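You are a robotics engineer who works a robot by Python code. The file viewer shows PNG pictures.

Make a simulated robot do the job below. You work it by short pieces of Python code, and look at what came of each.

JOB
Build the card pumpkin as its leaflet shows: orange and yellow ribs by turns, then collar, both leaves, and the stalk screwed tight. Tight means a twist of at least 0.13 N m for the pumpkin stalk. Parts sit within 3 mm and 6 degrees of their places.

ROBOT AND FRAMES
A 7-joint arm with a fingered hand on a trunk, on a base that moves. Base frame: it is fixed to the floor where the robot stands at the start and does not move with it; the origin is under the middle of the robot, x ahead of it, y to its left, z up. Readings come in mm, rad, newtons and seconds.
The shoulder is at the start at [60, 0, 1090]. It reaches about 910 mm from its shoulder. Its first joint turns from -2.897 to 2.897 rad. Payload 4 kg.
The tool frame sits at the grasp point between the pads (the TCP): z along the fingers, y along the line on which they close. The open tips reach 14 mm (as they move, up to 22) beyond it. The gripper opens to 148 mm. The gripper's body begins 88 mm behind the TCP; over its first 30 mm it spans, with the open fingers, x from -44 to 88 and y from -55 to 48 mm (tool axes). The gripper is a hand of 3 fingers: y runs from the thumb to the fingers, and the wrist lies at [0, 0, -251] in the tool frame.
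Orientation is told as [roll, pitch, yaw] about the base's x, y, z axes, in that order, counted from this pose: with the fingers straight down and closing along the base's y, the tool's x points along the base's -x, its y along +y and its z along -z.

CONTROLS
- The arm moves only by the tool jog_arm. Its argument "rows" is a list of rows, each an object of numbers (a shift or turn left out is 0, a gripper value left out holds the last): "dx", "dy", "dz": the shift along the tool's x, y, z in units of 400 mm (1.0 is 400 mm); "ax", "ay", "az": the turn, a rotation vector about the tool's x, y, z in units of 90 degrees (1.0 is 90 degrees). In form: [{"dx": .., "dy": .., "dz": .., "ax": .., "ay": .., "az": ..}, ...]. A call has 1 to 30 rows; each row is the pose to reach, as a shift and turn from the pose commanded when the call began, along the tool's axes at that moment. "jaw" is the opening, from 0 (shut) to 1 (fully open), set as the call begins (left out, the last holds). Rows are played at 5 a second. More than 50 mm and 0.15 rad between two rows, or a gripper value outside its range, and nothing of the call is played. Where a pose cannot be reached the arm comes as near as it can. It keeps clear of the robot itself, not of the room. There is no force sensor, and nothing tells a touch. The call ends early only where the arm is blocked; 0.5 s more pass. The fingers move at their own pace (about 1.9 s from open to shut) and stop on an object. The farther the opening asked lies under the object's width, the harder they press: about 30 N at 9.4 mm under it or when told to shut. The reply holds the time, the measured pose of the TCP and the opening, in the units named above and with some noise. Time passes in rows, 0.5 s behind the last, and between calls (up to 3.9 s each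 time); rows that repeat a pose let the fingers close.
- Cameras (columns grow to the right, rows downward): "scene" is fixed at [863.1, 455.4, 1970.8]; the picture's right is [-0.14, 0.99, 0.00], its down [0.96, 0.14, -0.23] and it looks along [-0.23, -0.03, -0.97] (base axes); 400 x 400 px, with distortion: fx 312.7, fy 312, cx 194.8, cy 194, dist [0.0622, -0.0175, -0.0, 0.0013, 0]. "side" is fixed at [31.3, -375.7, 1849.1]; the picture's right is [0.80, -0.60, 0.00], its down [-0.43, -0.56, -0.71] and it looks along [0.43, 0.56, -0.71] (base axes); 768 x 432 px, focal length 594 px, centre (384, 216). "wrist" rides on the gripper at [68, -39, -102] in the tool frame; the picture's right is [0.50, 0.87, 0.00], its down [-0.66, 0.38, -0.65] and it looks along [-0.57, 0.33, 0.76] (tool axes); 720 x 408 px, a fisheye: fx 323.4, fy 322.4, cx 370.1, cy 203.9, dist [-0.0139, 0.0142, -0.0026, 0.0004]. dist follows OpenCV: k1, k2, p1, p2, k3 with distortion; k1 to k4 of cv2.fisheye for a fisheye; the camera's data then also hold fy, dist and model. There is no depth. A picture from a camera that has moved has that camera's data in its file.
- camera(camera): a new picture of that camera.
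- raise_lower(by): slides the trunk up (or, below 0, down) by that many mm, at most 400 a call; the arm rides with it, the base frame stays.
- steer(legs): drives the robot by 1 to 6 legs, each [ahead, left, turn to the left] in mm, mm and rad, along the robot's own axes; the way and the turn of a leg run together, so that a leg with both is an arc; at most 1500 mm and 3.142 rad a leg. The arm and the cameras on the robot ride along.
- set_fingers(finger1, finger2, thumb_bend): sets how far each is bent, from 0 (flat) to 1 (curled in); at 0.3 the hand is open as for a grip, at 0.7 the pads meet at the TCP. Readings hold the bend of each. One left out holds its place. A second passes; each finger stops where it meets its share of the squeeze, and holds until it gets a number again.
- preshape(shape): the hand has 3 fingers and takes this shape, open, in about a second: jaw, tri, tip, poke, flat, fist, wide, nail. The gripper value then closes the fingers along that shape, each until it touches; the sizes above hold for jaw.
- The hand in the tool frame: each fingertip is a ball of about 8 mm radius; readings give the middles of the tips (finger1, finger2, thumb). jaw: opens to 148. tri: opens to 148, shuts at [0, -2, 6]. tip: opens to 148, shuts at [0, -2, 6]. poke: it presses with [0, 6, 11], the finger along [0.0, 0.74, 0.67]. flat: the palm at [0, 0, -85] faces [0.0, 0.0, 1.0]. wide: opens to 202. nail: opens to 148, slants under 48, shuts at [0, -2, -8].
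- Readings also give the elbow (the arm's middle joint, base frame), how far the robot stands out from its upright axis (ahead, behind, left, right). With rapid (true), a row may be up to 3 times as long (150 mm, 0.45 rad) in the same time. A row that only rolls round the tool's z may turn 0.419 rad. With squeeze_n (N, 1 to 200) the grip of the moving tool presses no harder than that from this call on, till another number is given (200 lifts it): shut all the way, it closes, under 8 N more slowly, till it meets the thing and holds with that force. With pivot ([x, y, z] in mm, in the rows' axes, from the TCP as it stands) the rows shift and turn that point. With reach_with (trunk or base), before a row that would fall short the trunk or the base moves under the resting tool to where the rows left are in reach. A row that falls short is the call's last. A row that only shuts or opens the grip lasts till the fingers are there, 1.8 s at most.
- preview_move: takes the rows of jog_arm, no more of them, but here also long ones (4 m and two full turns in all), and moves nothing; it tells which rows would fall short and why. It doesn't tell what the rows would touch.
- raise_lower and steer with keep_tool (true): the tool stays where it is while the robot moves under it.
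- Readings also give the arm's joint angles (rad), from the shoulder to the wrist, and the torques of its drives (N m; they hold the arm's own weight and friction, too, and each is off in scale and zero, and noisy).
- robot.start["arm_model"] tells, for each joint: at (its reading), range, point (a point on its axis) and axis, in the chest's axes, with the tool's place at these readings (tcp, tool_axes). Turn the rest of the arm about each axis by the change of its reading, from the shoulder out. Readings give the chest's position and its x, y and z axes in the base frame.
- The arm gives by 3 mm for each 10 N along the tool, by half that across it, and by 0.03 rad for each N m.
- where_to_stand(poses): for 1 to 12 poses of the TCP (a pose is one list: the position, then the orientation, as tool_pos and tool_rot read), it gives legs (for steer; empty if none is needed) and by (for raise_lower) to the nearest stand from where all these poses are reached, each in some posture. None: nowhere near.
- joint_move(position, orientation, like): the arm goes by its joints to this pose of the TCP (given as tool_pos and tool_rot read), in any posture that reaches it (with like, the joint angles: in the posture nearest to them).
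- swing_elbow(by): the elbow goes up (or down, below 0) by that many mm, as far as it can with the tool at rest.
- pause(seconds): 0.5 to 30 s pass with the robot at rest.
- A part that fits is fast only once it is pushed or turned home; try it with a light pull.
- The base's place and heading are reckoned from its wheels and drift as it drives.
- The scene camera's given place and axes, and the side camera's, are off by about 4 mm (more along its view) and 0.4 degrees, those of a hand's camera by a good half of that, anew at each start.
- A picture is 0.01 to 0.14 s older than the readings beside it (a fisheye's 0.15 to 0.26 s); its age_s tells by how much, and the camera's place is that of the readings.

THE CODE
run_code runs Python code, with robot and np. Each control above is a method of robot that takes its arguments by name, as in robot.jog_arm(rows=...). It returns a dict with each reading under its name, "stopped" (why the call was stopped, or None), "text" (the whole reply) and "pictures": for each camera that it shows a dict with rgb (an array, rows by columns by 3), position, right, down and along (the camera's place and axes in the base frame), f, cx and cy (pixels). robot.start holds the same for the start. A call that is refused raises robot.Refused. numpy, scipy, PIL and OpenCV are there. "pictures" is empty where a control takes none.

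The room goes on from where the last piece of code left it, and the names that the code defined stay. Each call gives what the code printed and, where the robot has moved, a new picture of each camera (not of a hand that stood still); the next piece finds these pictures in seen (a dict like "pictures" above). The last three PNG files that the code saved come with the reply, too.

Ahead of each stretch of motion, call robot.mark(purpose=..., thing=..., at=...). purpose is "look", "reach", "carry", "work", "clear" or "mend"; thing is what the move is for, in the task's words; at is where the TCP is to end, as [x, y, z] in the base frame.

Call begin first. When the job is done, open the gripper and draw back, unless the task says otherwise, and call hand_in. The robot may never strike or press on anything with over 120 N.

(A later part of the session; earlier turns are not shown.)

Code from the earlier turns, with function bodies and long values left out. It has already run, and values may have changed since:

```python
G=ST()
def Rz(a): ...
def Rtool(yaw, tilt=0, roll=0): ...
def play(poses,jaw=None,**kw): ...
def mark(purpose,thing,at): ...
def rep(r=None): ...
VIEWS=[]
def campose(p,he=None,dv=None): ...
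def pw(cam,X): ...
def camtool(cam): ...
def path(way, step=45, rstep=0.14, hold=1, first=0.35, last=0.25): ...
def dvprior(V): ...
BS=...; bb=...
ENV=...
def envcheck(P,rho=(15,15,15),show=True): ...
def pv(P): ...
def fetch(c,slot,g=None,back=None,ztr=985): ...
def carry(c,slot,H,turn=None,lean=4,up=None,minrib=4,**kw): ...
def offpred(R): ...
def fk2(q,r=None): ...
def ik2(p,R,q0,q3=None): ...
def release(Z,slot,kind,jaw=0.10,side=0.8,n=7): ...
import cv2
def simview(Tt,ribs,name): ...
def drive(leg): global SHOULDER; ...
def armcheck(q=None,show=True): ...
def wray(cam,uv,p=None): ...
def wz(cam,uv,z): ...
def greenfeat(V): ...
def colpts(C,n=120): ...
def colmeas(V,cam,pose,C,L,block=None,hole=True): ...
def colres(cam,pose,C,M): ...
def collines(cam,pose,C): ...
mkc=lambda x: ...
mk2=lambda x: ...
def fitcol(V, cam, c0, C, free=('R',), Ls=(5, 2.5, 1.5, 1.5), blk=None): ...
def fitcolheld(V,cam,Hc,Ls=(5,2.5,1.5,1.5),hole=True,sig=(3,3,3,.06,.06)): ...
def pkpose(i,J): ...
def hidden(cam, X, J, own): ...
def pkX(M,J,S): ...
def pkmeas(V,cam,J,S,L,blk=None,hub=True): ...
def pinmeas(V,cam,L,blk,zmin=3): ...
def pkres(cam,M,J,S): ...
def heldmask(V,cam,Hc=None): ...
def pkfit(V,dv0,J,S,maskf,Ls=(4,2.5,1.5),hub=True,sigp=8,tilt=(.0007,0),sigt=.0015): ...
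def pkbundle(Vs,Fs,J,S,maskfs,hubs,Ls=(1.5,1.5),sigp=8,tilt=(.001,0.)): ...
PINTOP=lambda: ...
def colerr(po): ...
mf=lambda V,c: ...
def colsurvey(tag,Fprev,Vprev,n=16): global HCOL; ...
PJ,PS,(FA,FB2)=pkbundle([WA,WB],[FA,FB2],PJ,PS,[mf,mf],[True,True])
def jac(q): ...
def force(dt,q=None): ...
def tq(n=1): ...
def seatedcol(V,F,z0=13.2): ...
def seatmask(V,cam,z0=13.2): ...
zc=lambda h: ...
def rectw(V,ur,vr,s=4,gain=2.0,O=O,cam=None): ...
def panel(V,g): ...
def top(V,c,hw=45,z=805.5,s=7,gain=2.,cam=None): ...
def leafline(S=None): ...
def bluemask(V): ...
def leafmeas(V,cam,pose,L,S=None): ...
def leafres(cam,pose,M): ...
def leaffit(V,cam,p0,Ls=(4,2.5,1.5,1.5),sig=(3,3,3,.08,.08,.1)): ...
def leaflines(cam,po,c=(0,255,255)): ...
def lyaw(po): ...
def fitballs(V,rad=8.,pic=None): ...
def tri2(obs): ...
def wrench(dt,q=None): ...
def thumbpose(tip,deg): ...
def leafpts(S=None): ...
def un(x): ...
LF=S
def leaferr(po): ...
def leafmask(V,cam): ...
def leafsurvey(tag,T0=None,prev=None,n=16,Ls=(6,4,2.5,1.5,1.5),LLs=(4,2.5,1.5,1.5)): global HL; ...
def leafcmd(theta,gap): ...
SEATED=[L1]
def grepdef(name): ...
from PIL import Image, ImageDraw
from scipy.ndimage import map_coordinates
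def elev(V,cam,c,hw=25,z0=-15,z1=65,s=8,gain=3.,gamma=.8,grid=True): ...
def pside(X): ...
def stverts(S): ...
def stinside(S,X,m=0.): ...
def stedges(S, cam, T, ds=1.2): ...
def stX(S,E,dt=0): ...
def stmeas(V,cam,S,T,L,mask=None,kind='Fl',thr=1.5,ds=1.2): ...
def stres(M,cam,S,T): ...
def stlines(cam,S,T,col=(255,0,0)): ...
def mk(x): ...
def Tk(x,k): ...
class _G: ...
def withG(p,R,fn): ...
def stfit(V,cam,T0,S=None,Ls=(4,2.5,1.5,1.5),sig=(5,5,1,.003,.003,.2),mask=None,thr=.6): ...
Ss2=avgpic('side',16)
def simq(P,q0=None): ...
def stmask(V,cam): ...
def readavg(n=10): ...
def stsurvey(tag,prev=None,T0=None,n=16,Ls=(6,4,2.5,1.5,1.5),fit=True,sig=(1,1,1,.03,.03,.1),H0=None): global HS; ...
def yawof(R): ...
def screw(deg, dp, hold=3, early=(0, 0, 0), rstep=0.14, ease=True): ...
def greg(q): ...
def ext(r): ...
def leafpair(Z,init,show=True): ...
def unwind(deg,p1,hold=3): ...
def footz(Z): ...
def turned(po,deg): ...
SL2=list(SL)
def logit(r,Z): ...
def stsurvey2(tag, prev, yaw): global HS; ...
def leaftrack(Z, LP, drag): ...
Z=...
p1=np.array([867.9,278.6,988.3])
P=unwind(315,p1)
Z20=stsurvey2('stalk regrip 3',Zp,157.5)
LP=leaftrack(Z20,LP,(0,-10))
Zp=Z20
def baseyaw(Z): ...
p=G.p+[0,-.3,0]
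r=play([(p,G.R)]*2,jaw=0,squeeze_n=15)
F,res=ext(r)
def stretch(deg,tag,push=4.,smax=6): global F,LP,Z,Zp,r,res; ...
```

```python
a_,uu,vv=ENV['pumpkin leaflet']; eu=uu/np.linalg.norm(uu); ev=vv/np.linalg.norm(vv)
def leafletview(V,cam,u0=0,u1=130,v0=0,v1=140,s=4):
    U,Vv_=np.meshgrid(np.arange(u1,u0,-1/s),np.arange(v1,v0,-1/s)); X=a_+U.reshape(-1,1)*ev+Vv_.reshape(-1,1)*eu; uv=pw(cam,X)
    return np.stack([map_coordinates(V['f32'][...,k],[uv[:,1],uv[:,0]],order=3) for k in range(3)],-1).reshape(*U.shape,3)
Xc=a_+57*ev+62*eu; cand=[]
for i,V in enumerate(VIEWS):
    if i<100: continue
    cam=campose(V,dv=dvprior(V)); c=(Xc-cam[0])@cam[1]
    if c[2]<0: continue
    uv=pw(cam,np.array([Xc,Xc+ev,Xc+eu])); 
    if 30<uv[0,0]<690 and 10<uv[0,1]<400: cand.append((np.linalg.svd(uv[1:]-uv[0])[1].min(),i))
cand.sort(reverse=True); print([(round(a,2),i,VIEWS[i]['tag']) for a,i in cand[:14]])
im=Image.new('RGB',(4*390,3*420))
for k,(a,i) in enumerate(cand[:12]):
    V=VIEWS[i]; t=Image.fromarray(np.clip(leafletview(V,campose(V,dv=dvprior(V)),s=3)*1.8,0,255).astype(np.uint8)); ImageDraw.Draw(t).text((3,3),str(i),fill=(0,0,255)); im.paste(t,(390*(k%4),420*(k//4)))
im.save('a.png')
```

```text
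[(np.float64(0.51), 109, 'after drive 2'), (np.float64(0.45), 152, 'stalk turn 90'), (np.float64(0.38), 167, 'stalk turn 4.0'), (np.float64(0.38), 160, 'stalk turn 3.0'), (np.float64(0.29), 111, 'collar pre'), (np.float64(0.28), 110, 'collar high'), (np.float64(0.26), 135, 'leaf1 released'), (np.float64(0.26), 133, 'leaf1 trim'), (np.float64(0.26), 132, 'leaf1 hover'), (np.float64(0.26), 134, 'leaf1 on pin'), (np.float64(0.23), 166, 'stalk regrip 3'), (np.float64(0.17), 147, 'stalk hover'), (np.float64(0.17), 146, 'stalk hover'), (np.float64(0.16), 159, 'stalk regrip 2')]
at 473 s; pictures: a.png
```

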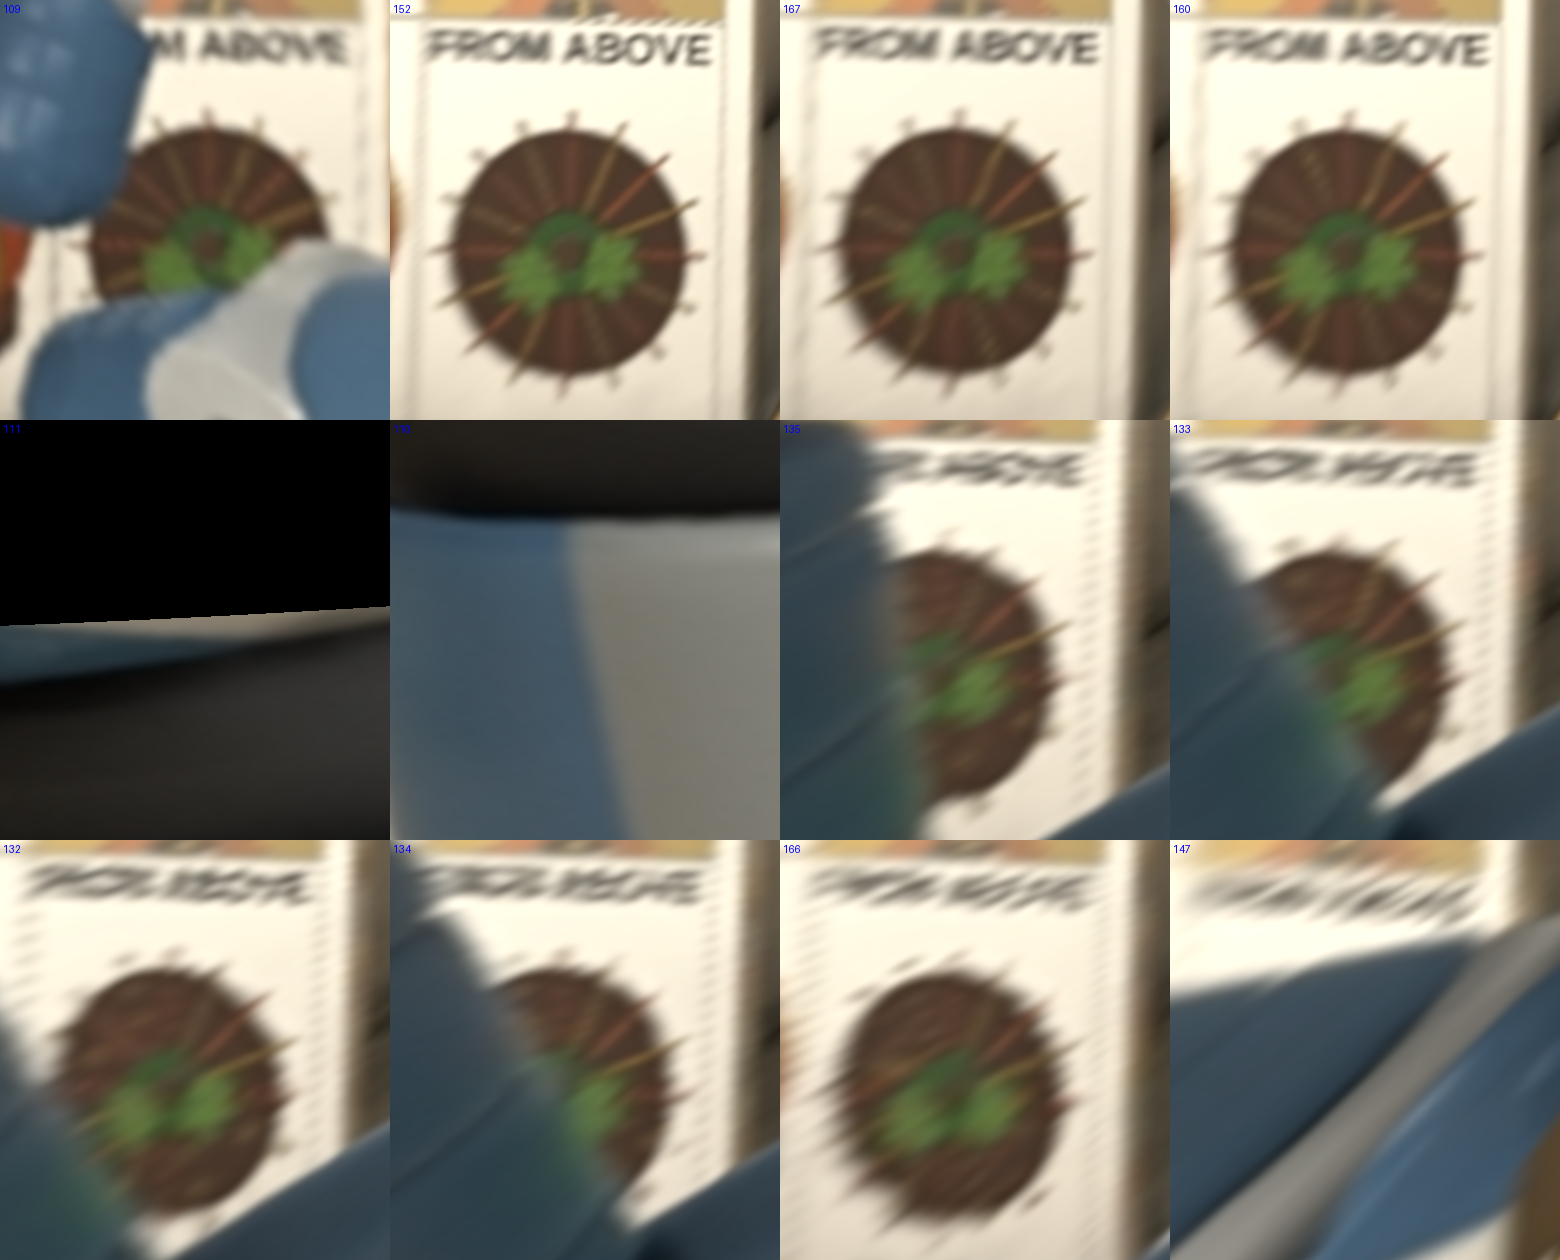

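```python
from scipy.optimize import least_squares
from scipy.ndimage import gaussian_filter
half=LF['half']; poly=np.vstack([half,half[-2::-1]*[1,-1]])
def fitpanel(V,cam,c0):
    # unknowns: homography of the drawing (mm of the real pumpkin) on the leaflet, leaf headings, scale of leaves, blur; colours by linear fit
    uvc=pw(cam,(a_+c0[0]*ev+c0[1]*eu)[None])[0]; q=np.linspace(0,2*np.pi,40); ring=pw(cam,a_+(c0[0]+50*np.cos(q))[:,None]*ev+(c0[1]+52*np.sin(q))[:,None]*eu)
    x0,y0=np.floor(ring.min(0)).astype(int)-3; x1,y1=np.ceil(ring.max(0)).astype(int)+3; y0=max(y0,0); ss=8
    obs=V['f32'][y0:y1,x0:x1].astype(float); msk=np.zeros(obs.shape[:2],np.uint8); cv2.fillPoly(msk,[np.round(ring-[x0,y0]).astype(np.int32)],1); msk=msk>0
    def proj(P,x):
        w=1+P@x[6:8]*1e-4; Q=(P@np.array([[x[2],x[3]],[x[4],x[5]]]).T)/w[:,None]
        return pw(cam,a_+(x[0]-Q[:,:1])*ev+(x[1]+Q[:,1:])*eu)
    def layers(x):
        lab=np.zeros(((y1-y0)*ss,(x1-x0)*ss),np.uint8); e=np.c_[np.cos(q),np.sin(q)]
        def fill(P,v): cv2.fillPoly(lab,[np.round((((proj(P,x)-[x0,y0])+.5)*ss-.5)*16).astype(np.int32)],v,shift=4)
        def rot(P,t): return P@np.array([[np.cos(t),np.sin(t)],[-np.sin(t),np.cos(t)]])
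        fill(e*x[12],1)
        for k in range(16): fill(rot(np.array([[20,-1.2],[x[13],-1.2],[x[13],1.2],[20,1.2]]),np.pi/2+k*np.pi/8),2+k%2)
        fill(e*26.67*x[10],4)
        for t in x[8:10]: fill(rot(poly*x[10],np.pi/2+np.radians(t)),5)
        fill(e*12.8*x[10],6)
        return np.stack([gaussian_filter(cv2.resize((lab==k).astype(np.float32),(x1-x0,y1-y0),interpolation=cv2.INTER_AREA),abs(x[11])) for k in range(7)],-1)
    def resid(x,full=False):
        L=layers(x); A=L[msk]; yy,xx=np.nonzero(msk); A=np.c_[A,A[:,0]*(xx-xx.mean())/50,A[:,0]*(yy-yy.mean())/50]; c=np.linalg.lstsq(A,obs[msk],rcond=None)[0]; d=(A@c-obs[msk]); d=np.c_[d.mean(1),2.5*(d[:,1]-d[:,0])]
        if full: return L@c[:7],obs
        return d.ravel()
    x=np.array([c0[0],c0[1],.5,0,0,.52,0,0,120,-106,1.,1.,78,90.]); st=np.array([.15,.15,.003,.003,.003,.003,.5,.5,1,1,.02,.05,.4,.6])
    for it in range(25):
        r0=resid(x); Jm=np.array([(resid(x+st*np.eye(14)[j])-resid(x-st*np.eye(14)[j]))/2 for j in range(14)]).T; H=Jm.T@Jm; x=x-st*np.clip(np.linalg.solve(H+1e-3*np.diag(np.diag(H)),Jm.T@r0),-8,8)
    return x,resid(x).std(),resid(x,True)
im=Image.new('RGB',(1500,1000))
for k,(i,c0) in enumerate([(152,(130-178/3,140-252/3)),(160,(130-176/3,140-252/3)),(167,(130-176/3,140-250/3))]):
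    V=VIEWS[i]; x_,s_,(m_,o_)=fitpanel(V,campose(V,dv=dvprior(V)),c0); print(i,x_.round(2),round(s_,2))
    for j,t in enumerate((m_,o_)): im.paste(Image.fromarray(np.clip(t*2,0,255).astype(np.uint8)).resize((t.shape[1]*5,t.shape[0]*5),Image.BICUBIC),(500*k,500*j))
im.save('a.png')
```

```text
152 [  70.86   55.83    0.51    0.01   -0.02    0.53   -0.54    0.91  125.28 -105.39    0.99    0.87   78.09   90.35] 3.0
160 [  71.98   55.81    0.5     0.01   -0.02    0.53   -1.49    0.19  124.99 -104.74    0.99    0.86   77.59   89.6 ] 2.93
167 [  71.97   56.3     0.5     0.02   -0.02    0.52   -1.05    0.31  125.4  -105.1     1.01    0.87   79.13   92.34] 2.95
at 473 s; pictures: a.png
```

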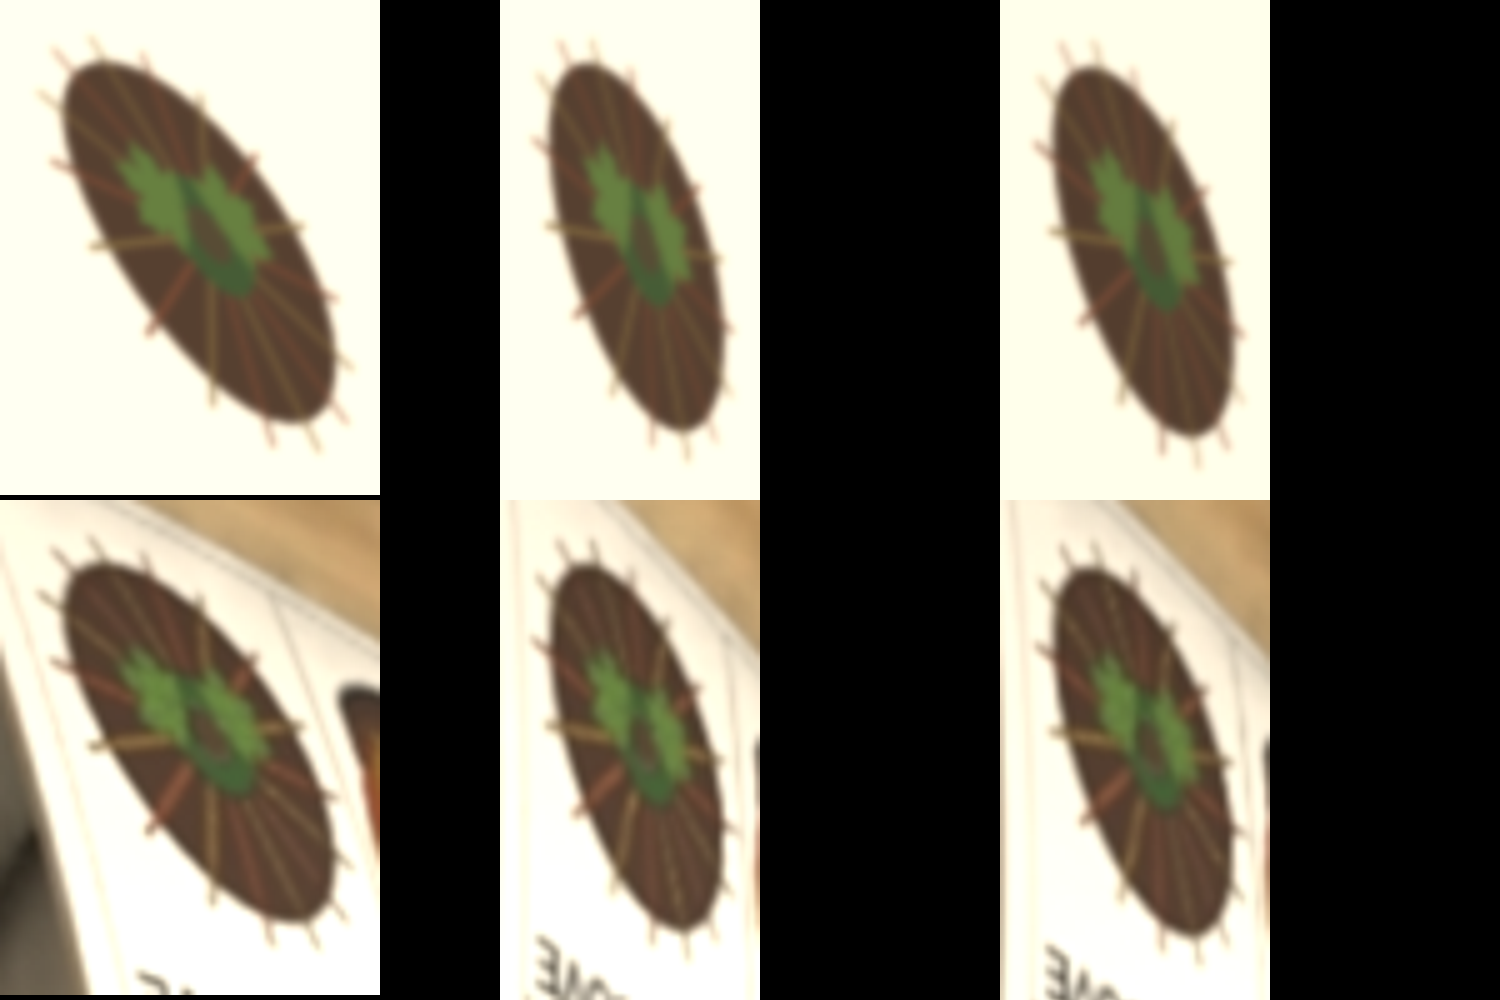

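```python
def fitpanel2(V,prj,c0,sig=.87):
    q=np.linspace(0,2*np.pi,40); ring=prj(a_+(c0[0]+50*np.cos(q))[:,None]*ev+(c0[1]+52*np.sin(q))[:,None]*eu)
    x0,y0=np.floor(ring.min(0)).astype(int)-3; x1,y1=np.ceil(ring.max(0)).astype(int)+3; y0=max(y0,0); ss=8
    obs=V['f32'][y0:y1,x0:x1].astype(float); obs=gaussian_filter(obs,(.5,.5,0)); msk=np.zeros(obs.shape[:2],np.uint8); cv2.fillPoly(msk,[np.round(ring-[x0,y0]).astype(np.int32)],1); msk=msk>0
    def proj(P,x):
        w=1+P@x[6:8]*1e-4; Q=(P@np.array([[x[2],x[3]],[x[4],x[5]]]).T)/w[:,None]
        return prj(a_+(x[0]-Q[:,:1])*ev+(x[1]+Q[:,1:])*eu)
    def layers(x):
        lab=np.zeros(((y1-y0)*ss,(x1-x0)*ss),np.uint8); e=np.c_[np.cos(q),np.sin(q)]
        def fill(P,v): cv2.fillPoly(lab,[np.round((((proj(P,x)-[x0,y0])+.5)*ss-.5)*16).astype(np.int32)],v,shift=4)
        def rot(P,t): return P@np.array([[np.cos(t),np.sin(t)],[-np.sin(t),np.cos(t)]])
        fill(e*x[12]+x[16:18],1)
        for k in range(16): fill(rot(np.array([[20,-1.2],[x[13],-1.2],[x[13],1.2],[20,1.2]]),np.pi/2+k*np.pi/8),2+k%2)
        fill(e*26.67*x[10]+x[14:16],4)
        for t in x[8:10]: fill(rot(poly*x[10],np.pi/2+np.radians(t))+x[14:16],5)
        fill(e*12.8*x[10]+x[14:16],6)
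        return np.stack([gaussian_filter(cv2.resize((lab==k).astype(np.float32),(x1-x0,y1-y0),interpolation=cv2.INTER_AREA),abs(x[11])) for k in range(7)],-1)
    def resid(x,full=False):
        L=layers(x); A=L[msk]; yy,xx=np.nonzero(msk); A=np.c_[A,A[:,0]*(xx-xx.mean())/50,A[:,0]*(yy-yy.mean())/50]; c=np.linalg.lstsq(A,obs[msk],rcond=None)[0]; d=(A@c-obs[msk]); d=np.c_[d.mean(1),2.5*(d[:,1]-d[:,0])]
        if full: return L@c[:7],obs
        return np.r_[d.ravel(),x[6:8]*3]
    x=np.array([c0[0],c0[1],.51,0,0,.52,0,0,122,-106,1.,1.,78,90.,0,0,0,0]); st=np.array([.15,.15,.003,.003,.003,.003,.5,.5,1,1,.02,.05,.4,.6,.4,.4,.4,.4]); n=len(x)
    for it in range(30):
        r0=resid(x); Jm=np.array([(resid(x+st*np.eye(n)[j])-resid(x-st*np.eye(n)[j]))/2 for j in range(n)]).T; H=Jm.T@Jm; x=x-st*np.clip(np.linalg.solve(H+(1e-3 if it>8 else .2)*np.diag(np.diag(H)),Jm.T@r0),-8,8)
    return x,resid(x).std(),resid(x,True)
for i in (152,160,167):
    V=VIEWS[i]; cam=campose(V,dv=dvprior(V)); x_,s_,_=fitpanel2(V,lambda X:pw(cam,X),(71.5,56)); print(i,x_.round(2),round(s_,2))
best=None
for c0 in [(66,58),(72,58),(66,64),(72,64)]:
    o=fitpanel2(Ss2,lambda X:pside(X)[0],c0)
    if best is None or o[1]<best[1]: best=o
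x_,s_,(m_,o_)=best; print('side',x_.round(2),round(s_,2))
im=Image.new('RGB',(1200,600))
for j,t in enumerate((m_,o_)): im.paste(Image.fromarray(np.clip(t*1.4,0,255).astype(np.uint8)).resize((t.shape[1]*12,t.shape[0]*12),Image.BICUBIC),(600*j,0))
im.save('a.png')
```

```text
152 [  70.9    55.67    0.51    0.02   -0.02    0.54   -1.4     0.43  125.36 -105.3     0.97    0.97   76.95   88.64   -0.09    0.21   -0.4     0.04] 2.7
160 [  71.98   55.7     0.51    0.01   -0.02    0.54   -0.12    1.21  125.19 -105.48    0.97    0.96   76.4    88.93    0.08    0.5     0.71    0.84] 2.63
167 [  72.07   56.15    0.5     0.02   -0.02    0.53   -0.57   -0.21  125.5  -105.28    0.99    0.97   77.91   90.53    0.13    0.32    0.49   -0.17] 2.62
Traceback (most recent call last):
  File "code215", line 30, in <module>
    o=fitpanel2(Ss2,lambda X:pside(X)[0],c0)
  File "code215", line 24, in fitpanel2
    r0=resid(x); Jm=np.array([(resid(x+st*np.eye(n)[j])-resid(x-st*np.eye(n)[j]))/2 for j in range(n)]).T; H=Jm.T@Jm; x=x-st*np.clip(np.linalg.solve(H+(1e-3 if it>8 else .2)*np.diag(np.diag(H)),Jm.T@r0),-8,8)
                                                                                                                                     ~~~~~~~~~~~~~~~^^^^^^^^^^^^^^^^^^^^^^^^^^^^^^^^^^^^^^^^^^^^^^^^^^^^^^
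numpy.linalg.LinAlgError: Singular matrix
at 473 s; pictures: none, as the robot has not moved
```

```python
src='''
LPOLY=np.vstack([LF['half'],LF['half'][-2::-1]*[1,-1]])
def polydist(P,th):
    # distance of plan points (about the pin, pumpkin axes) from the outline of a leaf at heading th
    Q=LPOLY@Rz(np.radians(th))[:2,:2].T; A=Q[:-1]; B=Q[1:]; P=np.atleast_2d(P)[:,None]; t=np.clip(((P-A)*(B-A)).sum(-1)/((B-A)**2).sum(-1),0,1)
    return np.linalg.norm(P-A-t[...,None]*(B-A),axis=-1).min(1)
def touchang(r,reff):
    a=np.arange(80,0,-.05); d=polydist(np.c_[r*np.cos(np.radians(a)),r*np.sin(np.radians(a))],0); return a[np.argmax(d<reff)]
def polar(r,a): return r*np.array([np.cos(np.radians(a)),np.sin(np.radians(a))])
def handfor(A,B):
    # thumb at A, finger 1 at B (plan, pumpkin axes): centre, tip radius, heading psi in the told frame
    rho=np.linalg.norm(A-B)/np.sqrt(3); m=(A+B)/2; n=np.array([(A-B)[1],-(A-B)[0]]); n/=np.linalg.norm(n); c=m-n*rho/2
    return c,rho,np.degrees(np.arctan2(*(A-c)[::-1]))+np.degrees(bb[3])-270
def tipsof(c,rho,psi): return np.array([c+polar(rho,psi+k-np.degrees(bb[3])) for k in(150,30,270)])
'''
open('lib47.py','w').write(src); exec(src)
print([(r_,round(touchang(r_,7.8),1),round(touchang(r_,6.9),1)) for r_ in range(38,56,2)])
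T1,T2=126.5,-103.5
A=polar(42,T2-touchang(42,7.8)); B=polar(50,T1-touchang(50,6.9)); c,rho,psi=handfor(A,B); psi=(psi+180)%360-180; print(c,rho,psi,(rho-8)/74)
for back in (0,10,20,26,32,36):
    cc=Rz(np.radians(-back))[:2,:2]@c; t=tipsof(cc,rho,psi-back); print(back,'leaf1',polydist(t,117.2).round(1),'leaf2',polydist(t,-129.1).round(1),np.hypot(*t.T).round(1))
print(BS.keys() if isinstance(BS,dict) else BS); print(PS if not hasattr(PS,'keys') else {k:(v if np.size(v)<12 else np.shape(v)) for k,v in PS.items()})
```

```text
[(38, np.float64(47.5), np.float64(46.1)), (40, np.float64(46.8), np.float64(45.4)), (42, np.float64(45.2), np.float64(43.7)), (44, np.float64(42.6), np.float64(40.3)), (46, np.float64(38.6), np.float64(37.4)), (48, np.float64(37.9), np.float64(36.7)), (50, np.float64(37.1), np.float64(36.0)), (52, np.float64(35.9), np.float64(34.7)), (54, np.float64(33.7), np.float64(31.8))]
[2.57 3.86] 46.24060276588255 -48.55204589043092 0.516764902241656
0 leaf1 [ 2.6 51.8 27.2] leaf2 [55.  38.1  1.9] [50.  47.1 42. ]
10 leaf1 [ 7.4 53.1 22.5] leaf2 [56.3 33.3  0.2] [50.  47.1 42. ]
20 leaf1 [14.7 54.3 18.4] leaf2 [57.4 28.6  4.9] [50.  47.1 42. ]
26 leaf1 [17.7 54.9 16.3] leaf2 [58. 26.  8.] [50.  47.1 42. ]
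32 leaf1 [21.2 55.4 14.8] leaf2 [58.5 23.7 11.8] [50.  47.1 42. ]
36 leaf1 [22.7 55.7 14.3] leaf2 [58.8 22.3 14.1] [50.  47.1 42. ]
dict_keys(['Rd', 'ri', 'ro', 'w', 'H', 'Rh', 'hi', 'hw', 'ph', 'pr'])
[1.   0.05]
at 473 s; pictures: none, as the robot has not moved
```

```python
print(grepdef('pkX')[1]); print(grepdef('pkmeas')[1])
X=np.vstack([pkX(l['Z']['F']['M'],PJ,PS) for l in SL2[-8:]]); rr_=np.linalg.norm(X[:,:2]-bb[:2],axis=1)
print([(a,round(X[(rr_>a)&(rr_<a+4),2].max(),1)) for a in range(26,70,4) if ((rr_>a)&(rr_<a+4)).any()], PINTOP(), bb[2]+BS['H']+14)
```

```text
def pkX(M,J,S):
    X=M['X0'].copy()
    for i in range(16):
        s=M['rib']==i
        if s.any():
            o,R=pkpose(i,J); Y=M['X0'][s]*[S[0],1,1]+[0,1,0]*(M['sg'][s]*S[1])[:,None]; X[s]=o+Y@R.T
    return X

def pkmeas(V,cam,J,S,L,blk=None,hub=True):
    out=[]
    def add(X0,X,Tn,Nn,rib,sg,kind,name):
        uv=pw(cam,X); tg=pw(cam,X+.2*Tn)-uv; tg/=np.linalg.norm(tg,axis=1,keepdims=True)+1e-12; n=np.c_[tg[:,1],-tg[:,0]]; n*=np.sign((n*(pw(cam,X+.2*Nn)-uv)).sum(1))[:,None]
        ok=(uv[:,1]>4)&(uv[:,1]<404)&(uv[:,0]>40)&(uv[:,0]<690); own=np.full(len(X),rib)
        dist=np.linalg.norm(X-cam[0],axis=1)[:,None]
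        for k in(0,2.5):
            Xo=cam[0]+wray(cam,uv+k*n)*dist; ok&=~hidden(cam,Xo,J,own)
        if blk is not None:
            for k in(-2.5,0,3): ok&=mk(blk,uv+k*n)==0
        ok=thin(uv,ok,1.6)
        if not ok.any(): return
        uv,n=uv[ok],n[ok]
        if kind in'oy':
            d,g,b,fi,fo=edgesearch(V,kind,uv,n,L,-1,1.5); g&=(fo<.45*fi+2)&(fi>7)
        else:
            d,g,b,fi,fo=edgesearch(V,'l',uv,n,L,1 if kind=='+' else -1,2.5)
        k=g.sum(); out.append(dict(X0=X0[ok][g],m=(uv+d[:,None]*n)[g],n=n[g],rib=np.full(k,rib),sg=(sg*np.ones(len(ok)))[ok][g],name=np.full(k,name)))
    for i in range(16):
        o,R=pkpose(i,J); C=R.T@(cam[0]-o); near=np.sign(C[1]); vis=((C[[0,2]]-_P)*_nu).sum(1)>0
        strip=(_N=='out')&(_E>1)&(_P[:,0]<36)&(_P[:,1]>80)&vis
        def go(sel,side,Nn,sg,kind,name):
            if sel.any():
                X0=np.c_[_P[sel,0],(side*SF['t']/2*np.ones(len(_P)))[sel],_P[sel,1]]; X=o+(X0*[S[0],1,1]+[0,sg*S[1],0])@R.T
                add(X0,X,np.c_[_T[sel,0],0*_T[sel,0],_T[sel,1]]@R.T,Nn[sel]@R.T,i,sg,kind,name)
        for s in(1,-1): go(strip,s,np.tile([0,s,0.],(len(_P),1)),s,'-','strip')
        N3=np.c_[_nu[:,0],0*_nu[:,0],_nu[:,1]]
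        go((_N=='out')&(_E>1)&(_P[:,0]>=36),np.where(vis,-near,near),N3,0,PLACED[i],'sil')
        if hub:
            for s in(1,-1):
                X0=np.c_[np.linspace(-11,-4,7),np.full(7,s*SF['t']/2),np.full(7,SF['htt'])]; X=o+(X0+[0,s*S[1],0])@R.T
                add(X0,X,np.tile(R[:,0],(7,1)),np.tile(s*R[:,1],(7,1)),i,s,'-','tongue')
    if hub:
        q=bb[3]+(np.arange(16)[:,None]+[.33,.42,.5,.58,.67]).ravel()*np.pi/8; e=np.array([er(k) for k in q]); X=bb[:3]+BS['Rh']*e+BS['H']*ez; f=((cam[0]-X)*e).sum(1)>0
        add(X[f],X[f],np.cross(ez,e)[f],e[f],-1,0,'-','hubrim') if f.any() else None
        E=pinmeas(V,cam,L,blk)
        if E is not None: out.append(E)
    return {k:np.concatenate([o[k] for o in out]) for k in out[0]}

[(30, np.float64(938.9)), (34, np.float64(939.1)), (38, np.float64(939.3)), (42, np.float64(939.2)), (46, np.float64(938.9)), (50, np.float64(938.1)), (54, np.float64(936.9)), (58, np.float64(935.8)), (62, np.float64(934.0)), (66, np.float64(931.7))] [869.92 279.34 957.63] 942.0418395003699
at 473 s; pictures: none, as the robot has not moved
```

```python
ARMOFF=np.array([1.9,0.8,-0.3])     # seen TCP less told TCP, around here
def sweeppose(back,z,c=c,psi=psi,off=None):
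    cc=Rz(bb[3]-np.radians(back))[:2,:2]@c; return np.r_[PINTOP()[:2]+cc,PINTOP()[2]+z]-(ARMOFF if off is None else off),Rtool(np.radians(psi-back))
print([( (l['rel']+PINTOP()-l['cmd']).round(1).tolist(),round(l['yaw'])) for l in SL2[-8:]])
pS,RS=sweeppose(36,0.2); U=(psi-36-25-yawof(G.R))%360; print(pS,U)
P1=unwind(U,G.p+[0,0,1],hold=0)
# run the roll out into the descent
P1=[p for p in P1]; P2=withG(P1[-1][0],P1[-1][1],lambda:path([(pS+[0,0,14],RS,8),(pS,RS,0)],hold=3,first=1.))
P=P1+P2; print(len(P),pv(P)); envcheck(P,rho=(47,47,47))
mark('mend','leaves',pS)
r=play(P,jaw=(rho-8)/74+.004,squeeze_n=3); rep(r)
N1=stsurvey2('leaves nudge pre',Zp,(Zp['yaw']+U+25+180)%360-180); logit(r,N1); LP=leaftrack(N1,LP,(0,)); Zp=N1
```

```text
[([2.0, 0.4, -0.7], 52), ([2.2, 1.3, -1.7], 7), ([2.0, 1.3, -1.0], -38), ([1.8, 1.2, -0.2], -83), ([1.6, 0.9, -0.3], -127), ([1.8, 0.9, 0.3], -171), ([1.5, 0.9, 0.3], 145), ([1.5, 0.9, 0.4], 101)]
[872.11 280.72 958.13] 149.547954109569
18 every row is in reach
fingertips at the last pose, as now bent (base frame): [[880.0, 298.0, 952.0], [883.0, 270.0, 952.0], [857.0, 282.0, 952.0]]
room {'pumpkin leaflet': 85, 'paint leaflet': 174, 'wall': 52}
t 477.9 stop None pos [873.5 282.4 955.2] err [ 1.39  1.68 -2.93] rot err(mrad) [ 0.9   1.09 -0.29] w 76.6 bend [0.49, 0.5, 0.49] 
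  tips [[40.9, 23.5, 6.3], [-39.8, 22.7, 5.4], [0.2, -46.3, 6.6]] q [0.618, 1.119, 0.688, 0.916, -0.639, 1.281, -0.003] tq [-0.12, -14.02, 2.73, -4.67, 0.07, 0.0, 0.09] trunk 5.0
pumpkin n 489 med 0.18 vs expected [ 2.5  1.5 -2.3  4.  -4.7  3.4] TCP-pin [ 3.74  2.7  -1.51] tool axis [-0.2  -0.08]
 stalk 225 0.26 in hand [ 0.37 -5.31  5.56] yaw -31.9 foot-pin [-1.59  2.61 -7.05] axis [-0.5  0.9] foot -10.81
F [0.1 0.1 0.1] res [ 0.02 -0.11 -0.05  0.09  0.02 -0.01  0.04]
  leaf 1 126 0.16 ring [ -1.1   1.2 -13.7] tilt [-0.7  0.3] 0.8 theta 117.3
  leaf 2 91 0.18 ring [  0.1   0.2 -12.6] tilt [0.1 0.3] 0.3 theta -130.3
at 478 s; pictures: scene, wrist, side, a.png, b.png
```

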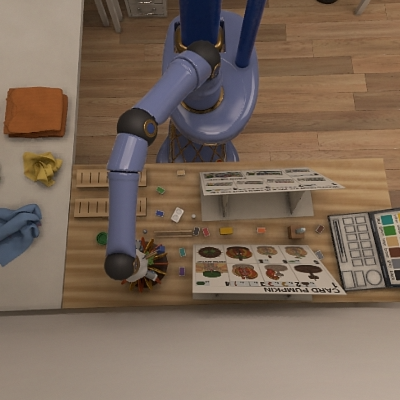

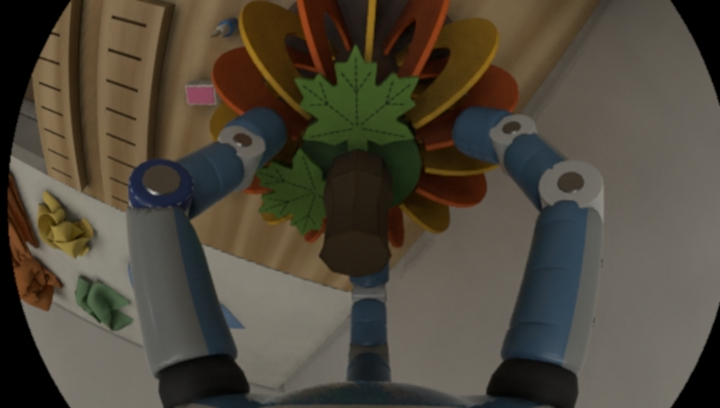

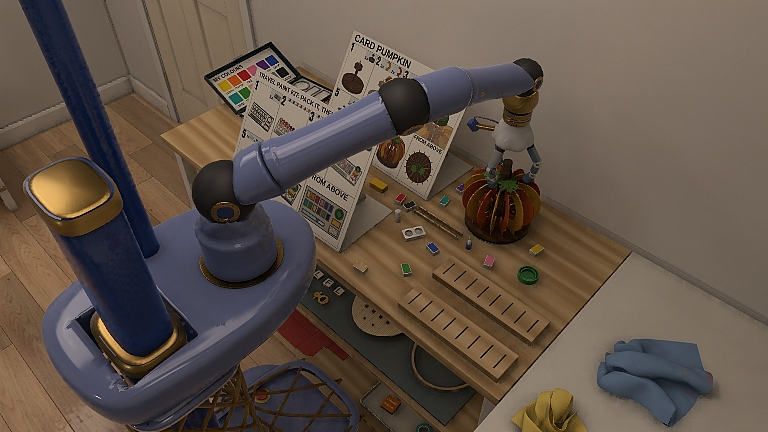

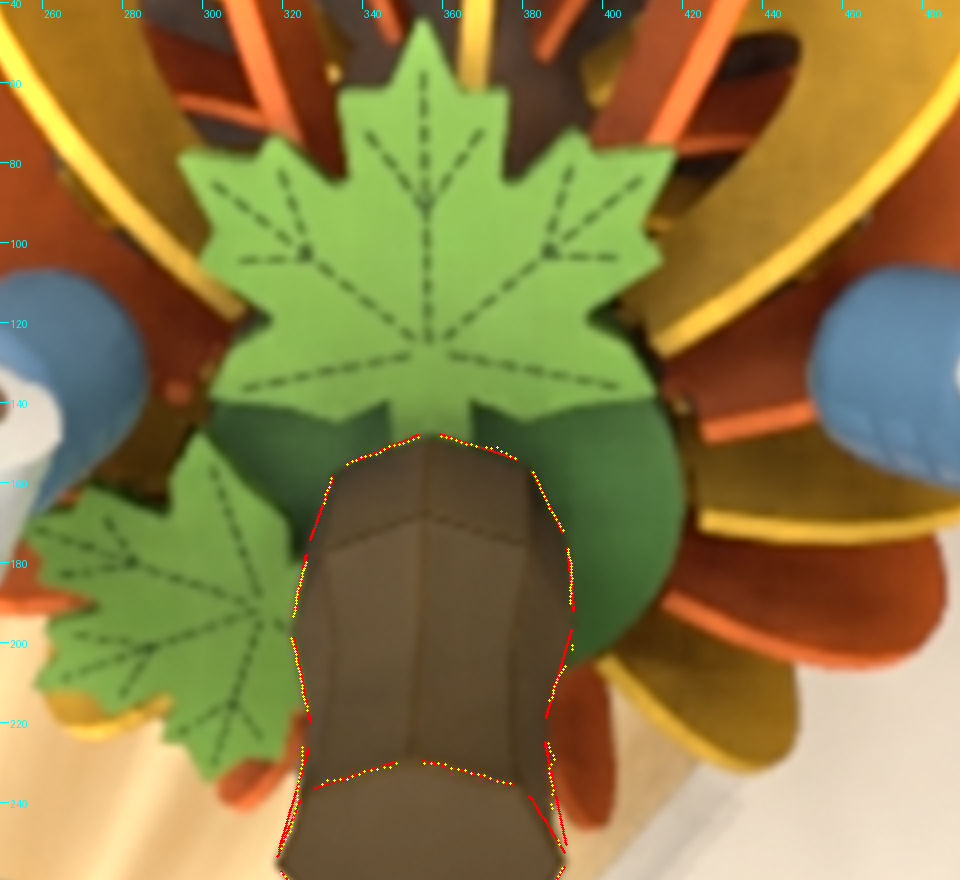

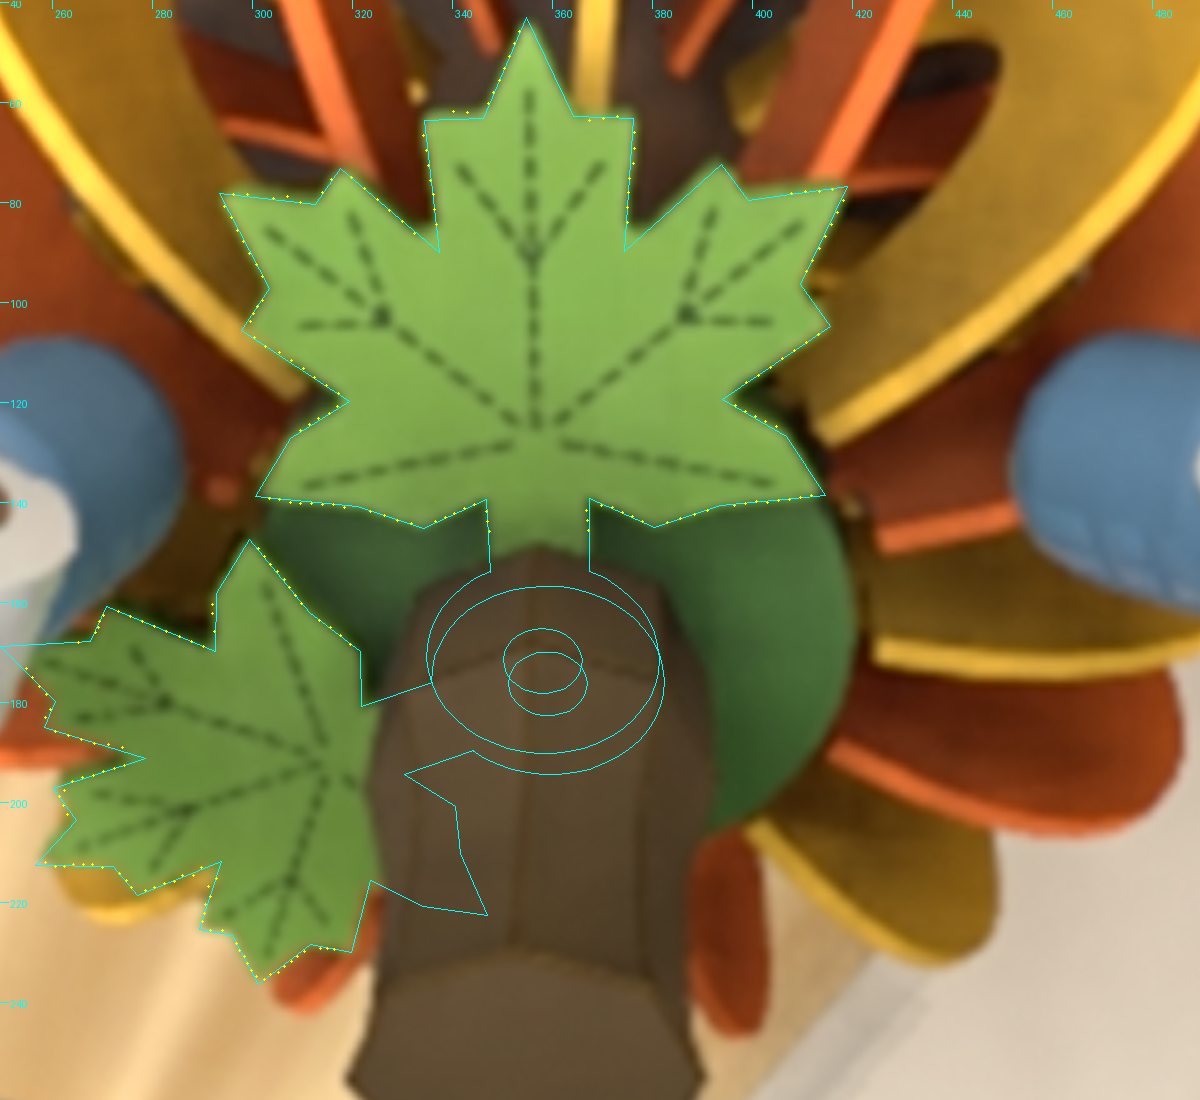

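```python
OFF=N1['tcp']-G.p; OFF[:2]=(OFF[:2]+ARMOFF[:2])/2; print(OFF)
def sweep(b0,b1,z,hold=2):
    n=max(2,int(np.ceil(abs(b0-b1)/6))); v=np.minimum(1,np.minimum(.6+.4*np.arange(n+1),.4+.3*np.arange(n+1)[::-1])); t=np.cumsum(v)/v.sum()
    P=[sweeppose(b0+(b1-b0)*s,z,off=OFF) for s in t]; return P+P[-1:]*hold
P=sweep(36,5,-2.4); mark('mend','leaves',P[-1][0])
r=play(P); rep(r)
N2=stsurvey2('leaves nudge 1',Zp,(Zp['yaw']+31+180)%360-180); logit(r,N2); LP=leaftrack(N2,LP,(0,5,10,15,20,25)); SEATED[:]=LP; Zp=N2
def stalkhead(Z): return (np.degrees(np.arctan2(Z['C']['pose'][1][1,0],Z['C']['pose'][1][0,0])))%45
print(stalkhead(N1),stalkhead(N2),baseyaw(N1),baseyaw(N2))
```

```text
[ 1.73  1.06 -2.01]
t 479.8 stop None pos [872.  284.5 956.8] err [ 1.43  2.24 -0.44] rot err(mrad) [-0.38  2.2  -0.34] w 76.6 bend [0.49, 0.5, 0.49] 
  tips [[40.9, 23.5, 6.3], [-39.8, 22.7, 5.4], [0.2, -46.3, 6.6]] q [0.639, 1.131, 0.752, 0.929, -0.698, 1.295, -0.515] tq [-0.02, -13.7, 3.05, -4.61, 0.05, -0.02, 0.08] trunk 5.0
pumpkin n 478 med 0.12 vs expected [ 1.7 -0.1  1.1  0.8  3.8  0.5] TCP-pin [ 2.64  4.88 -1.56] tool axis [-0.35 -0.12]
 stalk 247 0.39 in hand [ 0.47 -6.34  5.23] yaw -0.2 foot-pin [-2.8   1.53 -6.76] axis [ 0.3 -0.1] foot -10.06
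F [-0.1  0.1  0.3] res [ 0.11  0.06  0.05 -0.03  0.03 -0.01  0.03]
  leaf 1 126 0.12 ring [ -0.9   0.5 -13.9] tilt [-0.1  0.7] 0.7 theta 119.0
  leaf 2 89 0.15 ring [  0.    0.5 -13.5] tilt [-0.   0.6] 0.6 theta -110.6
36.810266929612325 36.07723089253156 -0.5576957912012404 -0.5286171080887812
at 480 s; pictures: scene, wrist, side, a.png, b.png
```

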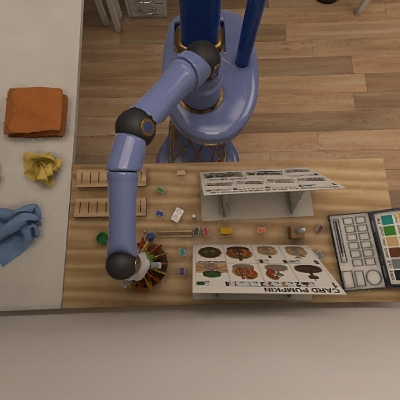

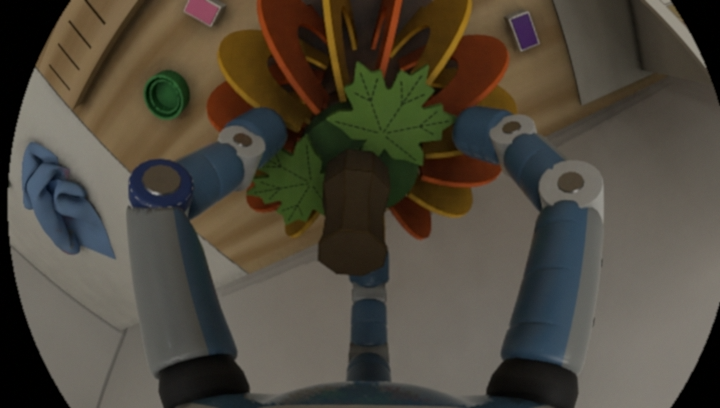

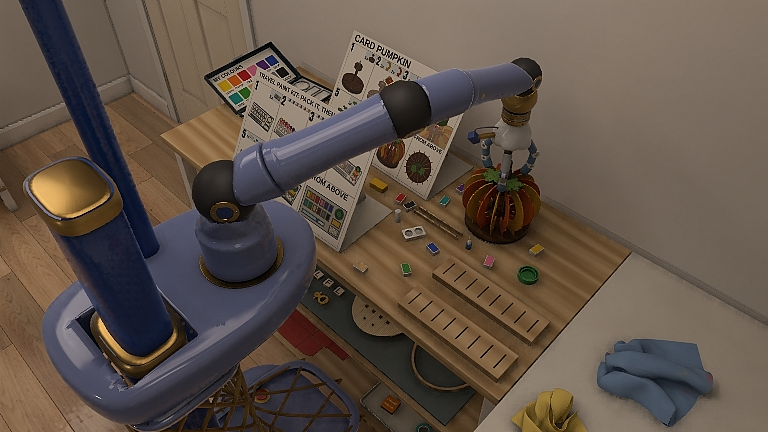

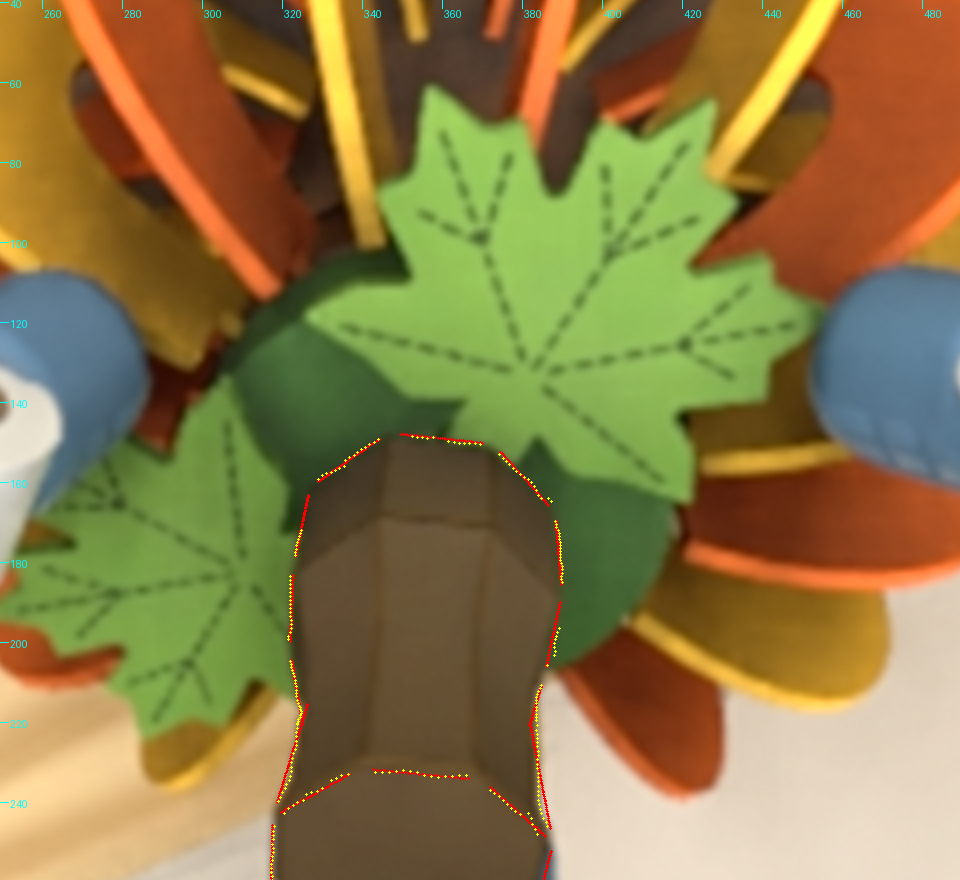

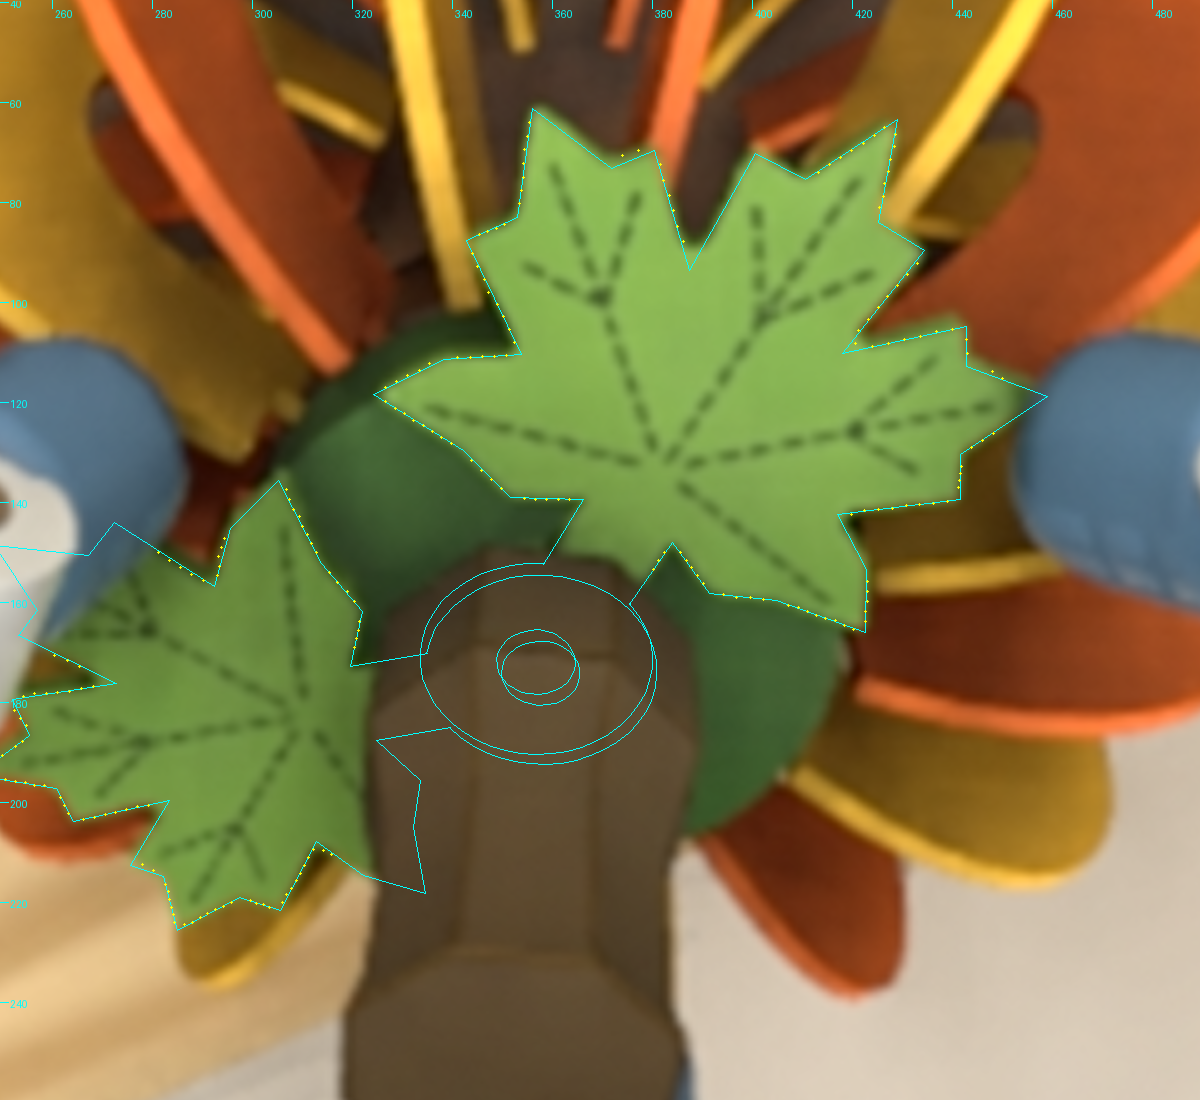

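```python
P=sweep(5,-2.3,-2.4); mark('mend','leaves',P[-1][0])
r=play(P); rep(r)
N3=stsurvey2('leaves nudge 2',Zp,(Zp['yaw']+7.3+180)%360-180); logit(r,N3); LP=leaftrack(N3,LP,(0,5,10)); SEATED[:]=LP; Zp=N3
print(stalkhead(N3),baseyaw(N3))
```

```text
t 481.1 stop None pos [871.1 285.1 956.9] err [ 1.05  2.57 -0.34] rot err(mrad) [-1.38  1.45 -0.75] w 76.6 bend [0.49, 0.5, 0.49] 
  tips [[40.9, 23.5, 6.3], [-39.8, 22.7, 5.4], [0.2, -46.3, 6.6]] q [0.648, 1.133, 0.766, 0.935, -0.712, 1.297, -0.635] tq [-0.38, -13.58, 2.92, -4.68, 0.05, 0.03, 0.11] trunk 5.0
pumpkin n 494 med 0.15 vs expected [ 0.  -0.9  0.1  0.9  0.8  0.6] TCP-pin [ 1.83  4.58 -1.51] tool axis [-0.37 -0.12]
 stalk 238 0.36 in hand [ 0.04 -5.51  6.73] yaw 8.2 foot-pin [-2.26  0.82 -8.21] axis [ 0.6 -0.4] foot -10.49
F [ 0.  -0.   0.4] res [-0.17  0.05 -0.17 -0.24  0.    0.02  0.06]
  leaf 1 119 0.13 ring [ -0.3   0.2 -13.8] tilt [-0.2  1.2] 1.3 theta 126.4
  leaf 2 90 0.19 ring [  0.2   0.5 -13. ] tilt [0.8 0.1] 0.8 theta -100.9
35.054422357072056 -0.4919438212499472
at 481 s; pictures: scene, wrist, side, a.png, b.png
```

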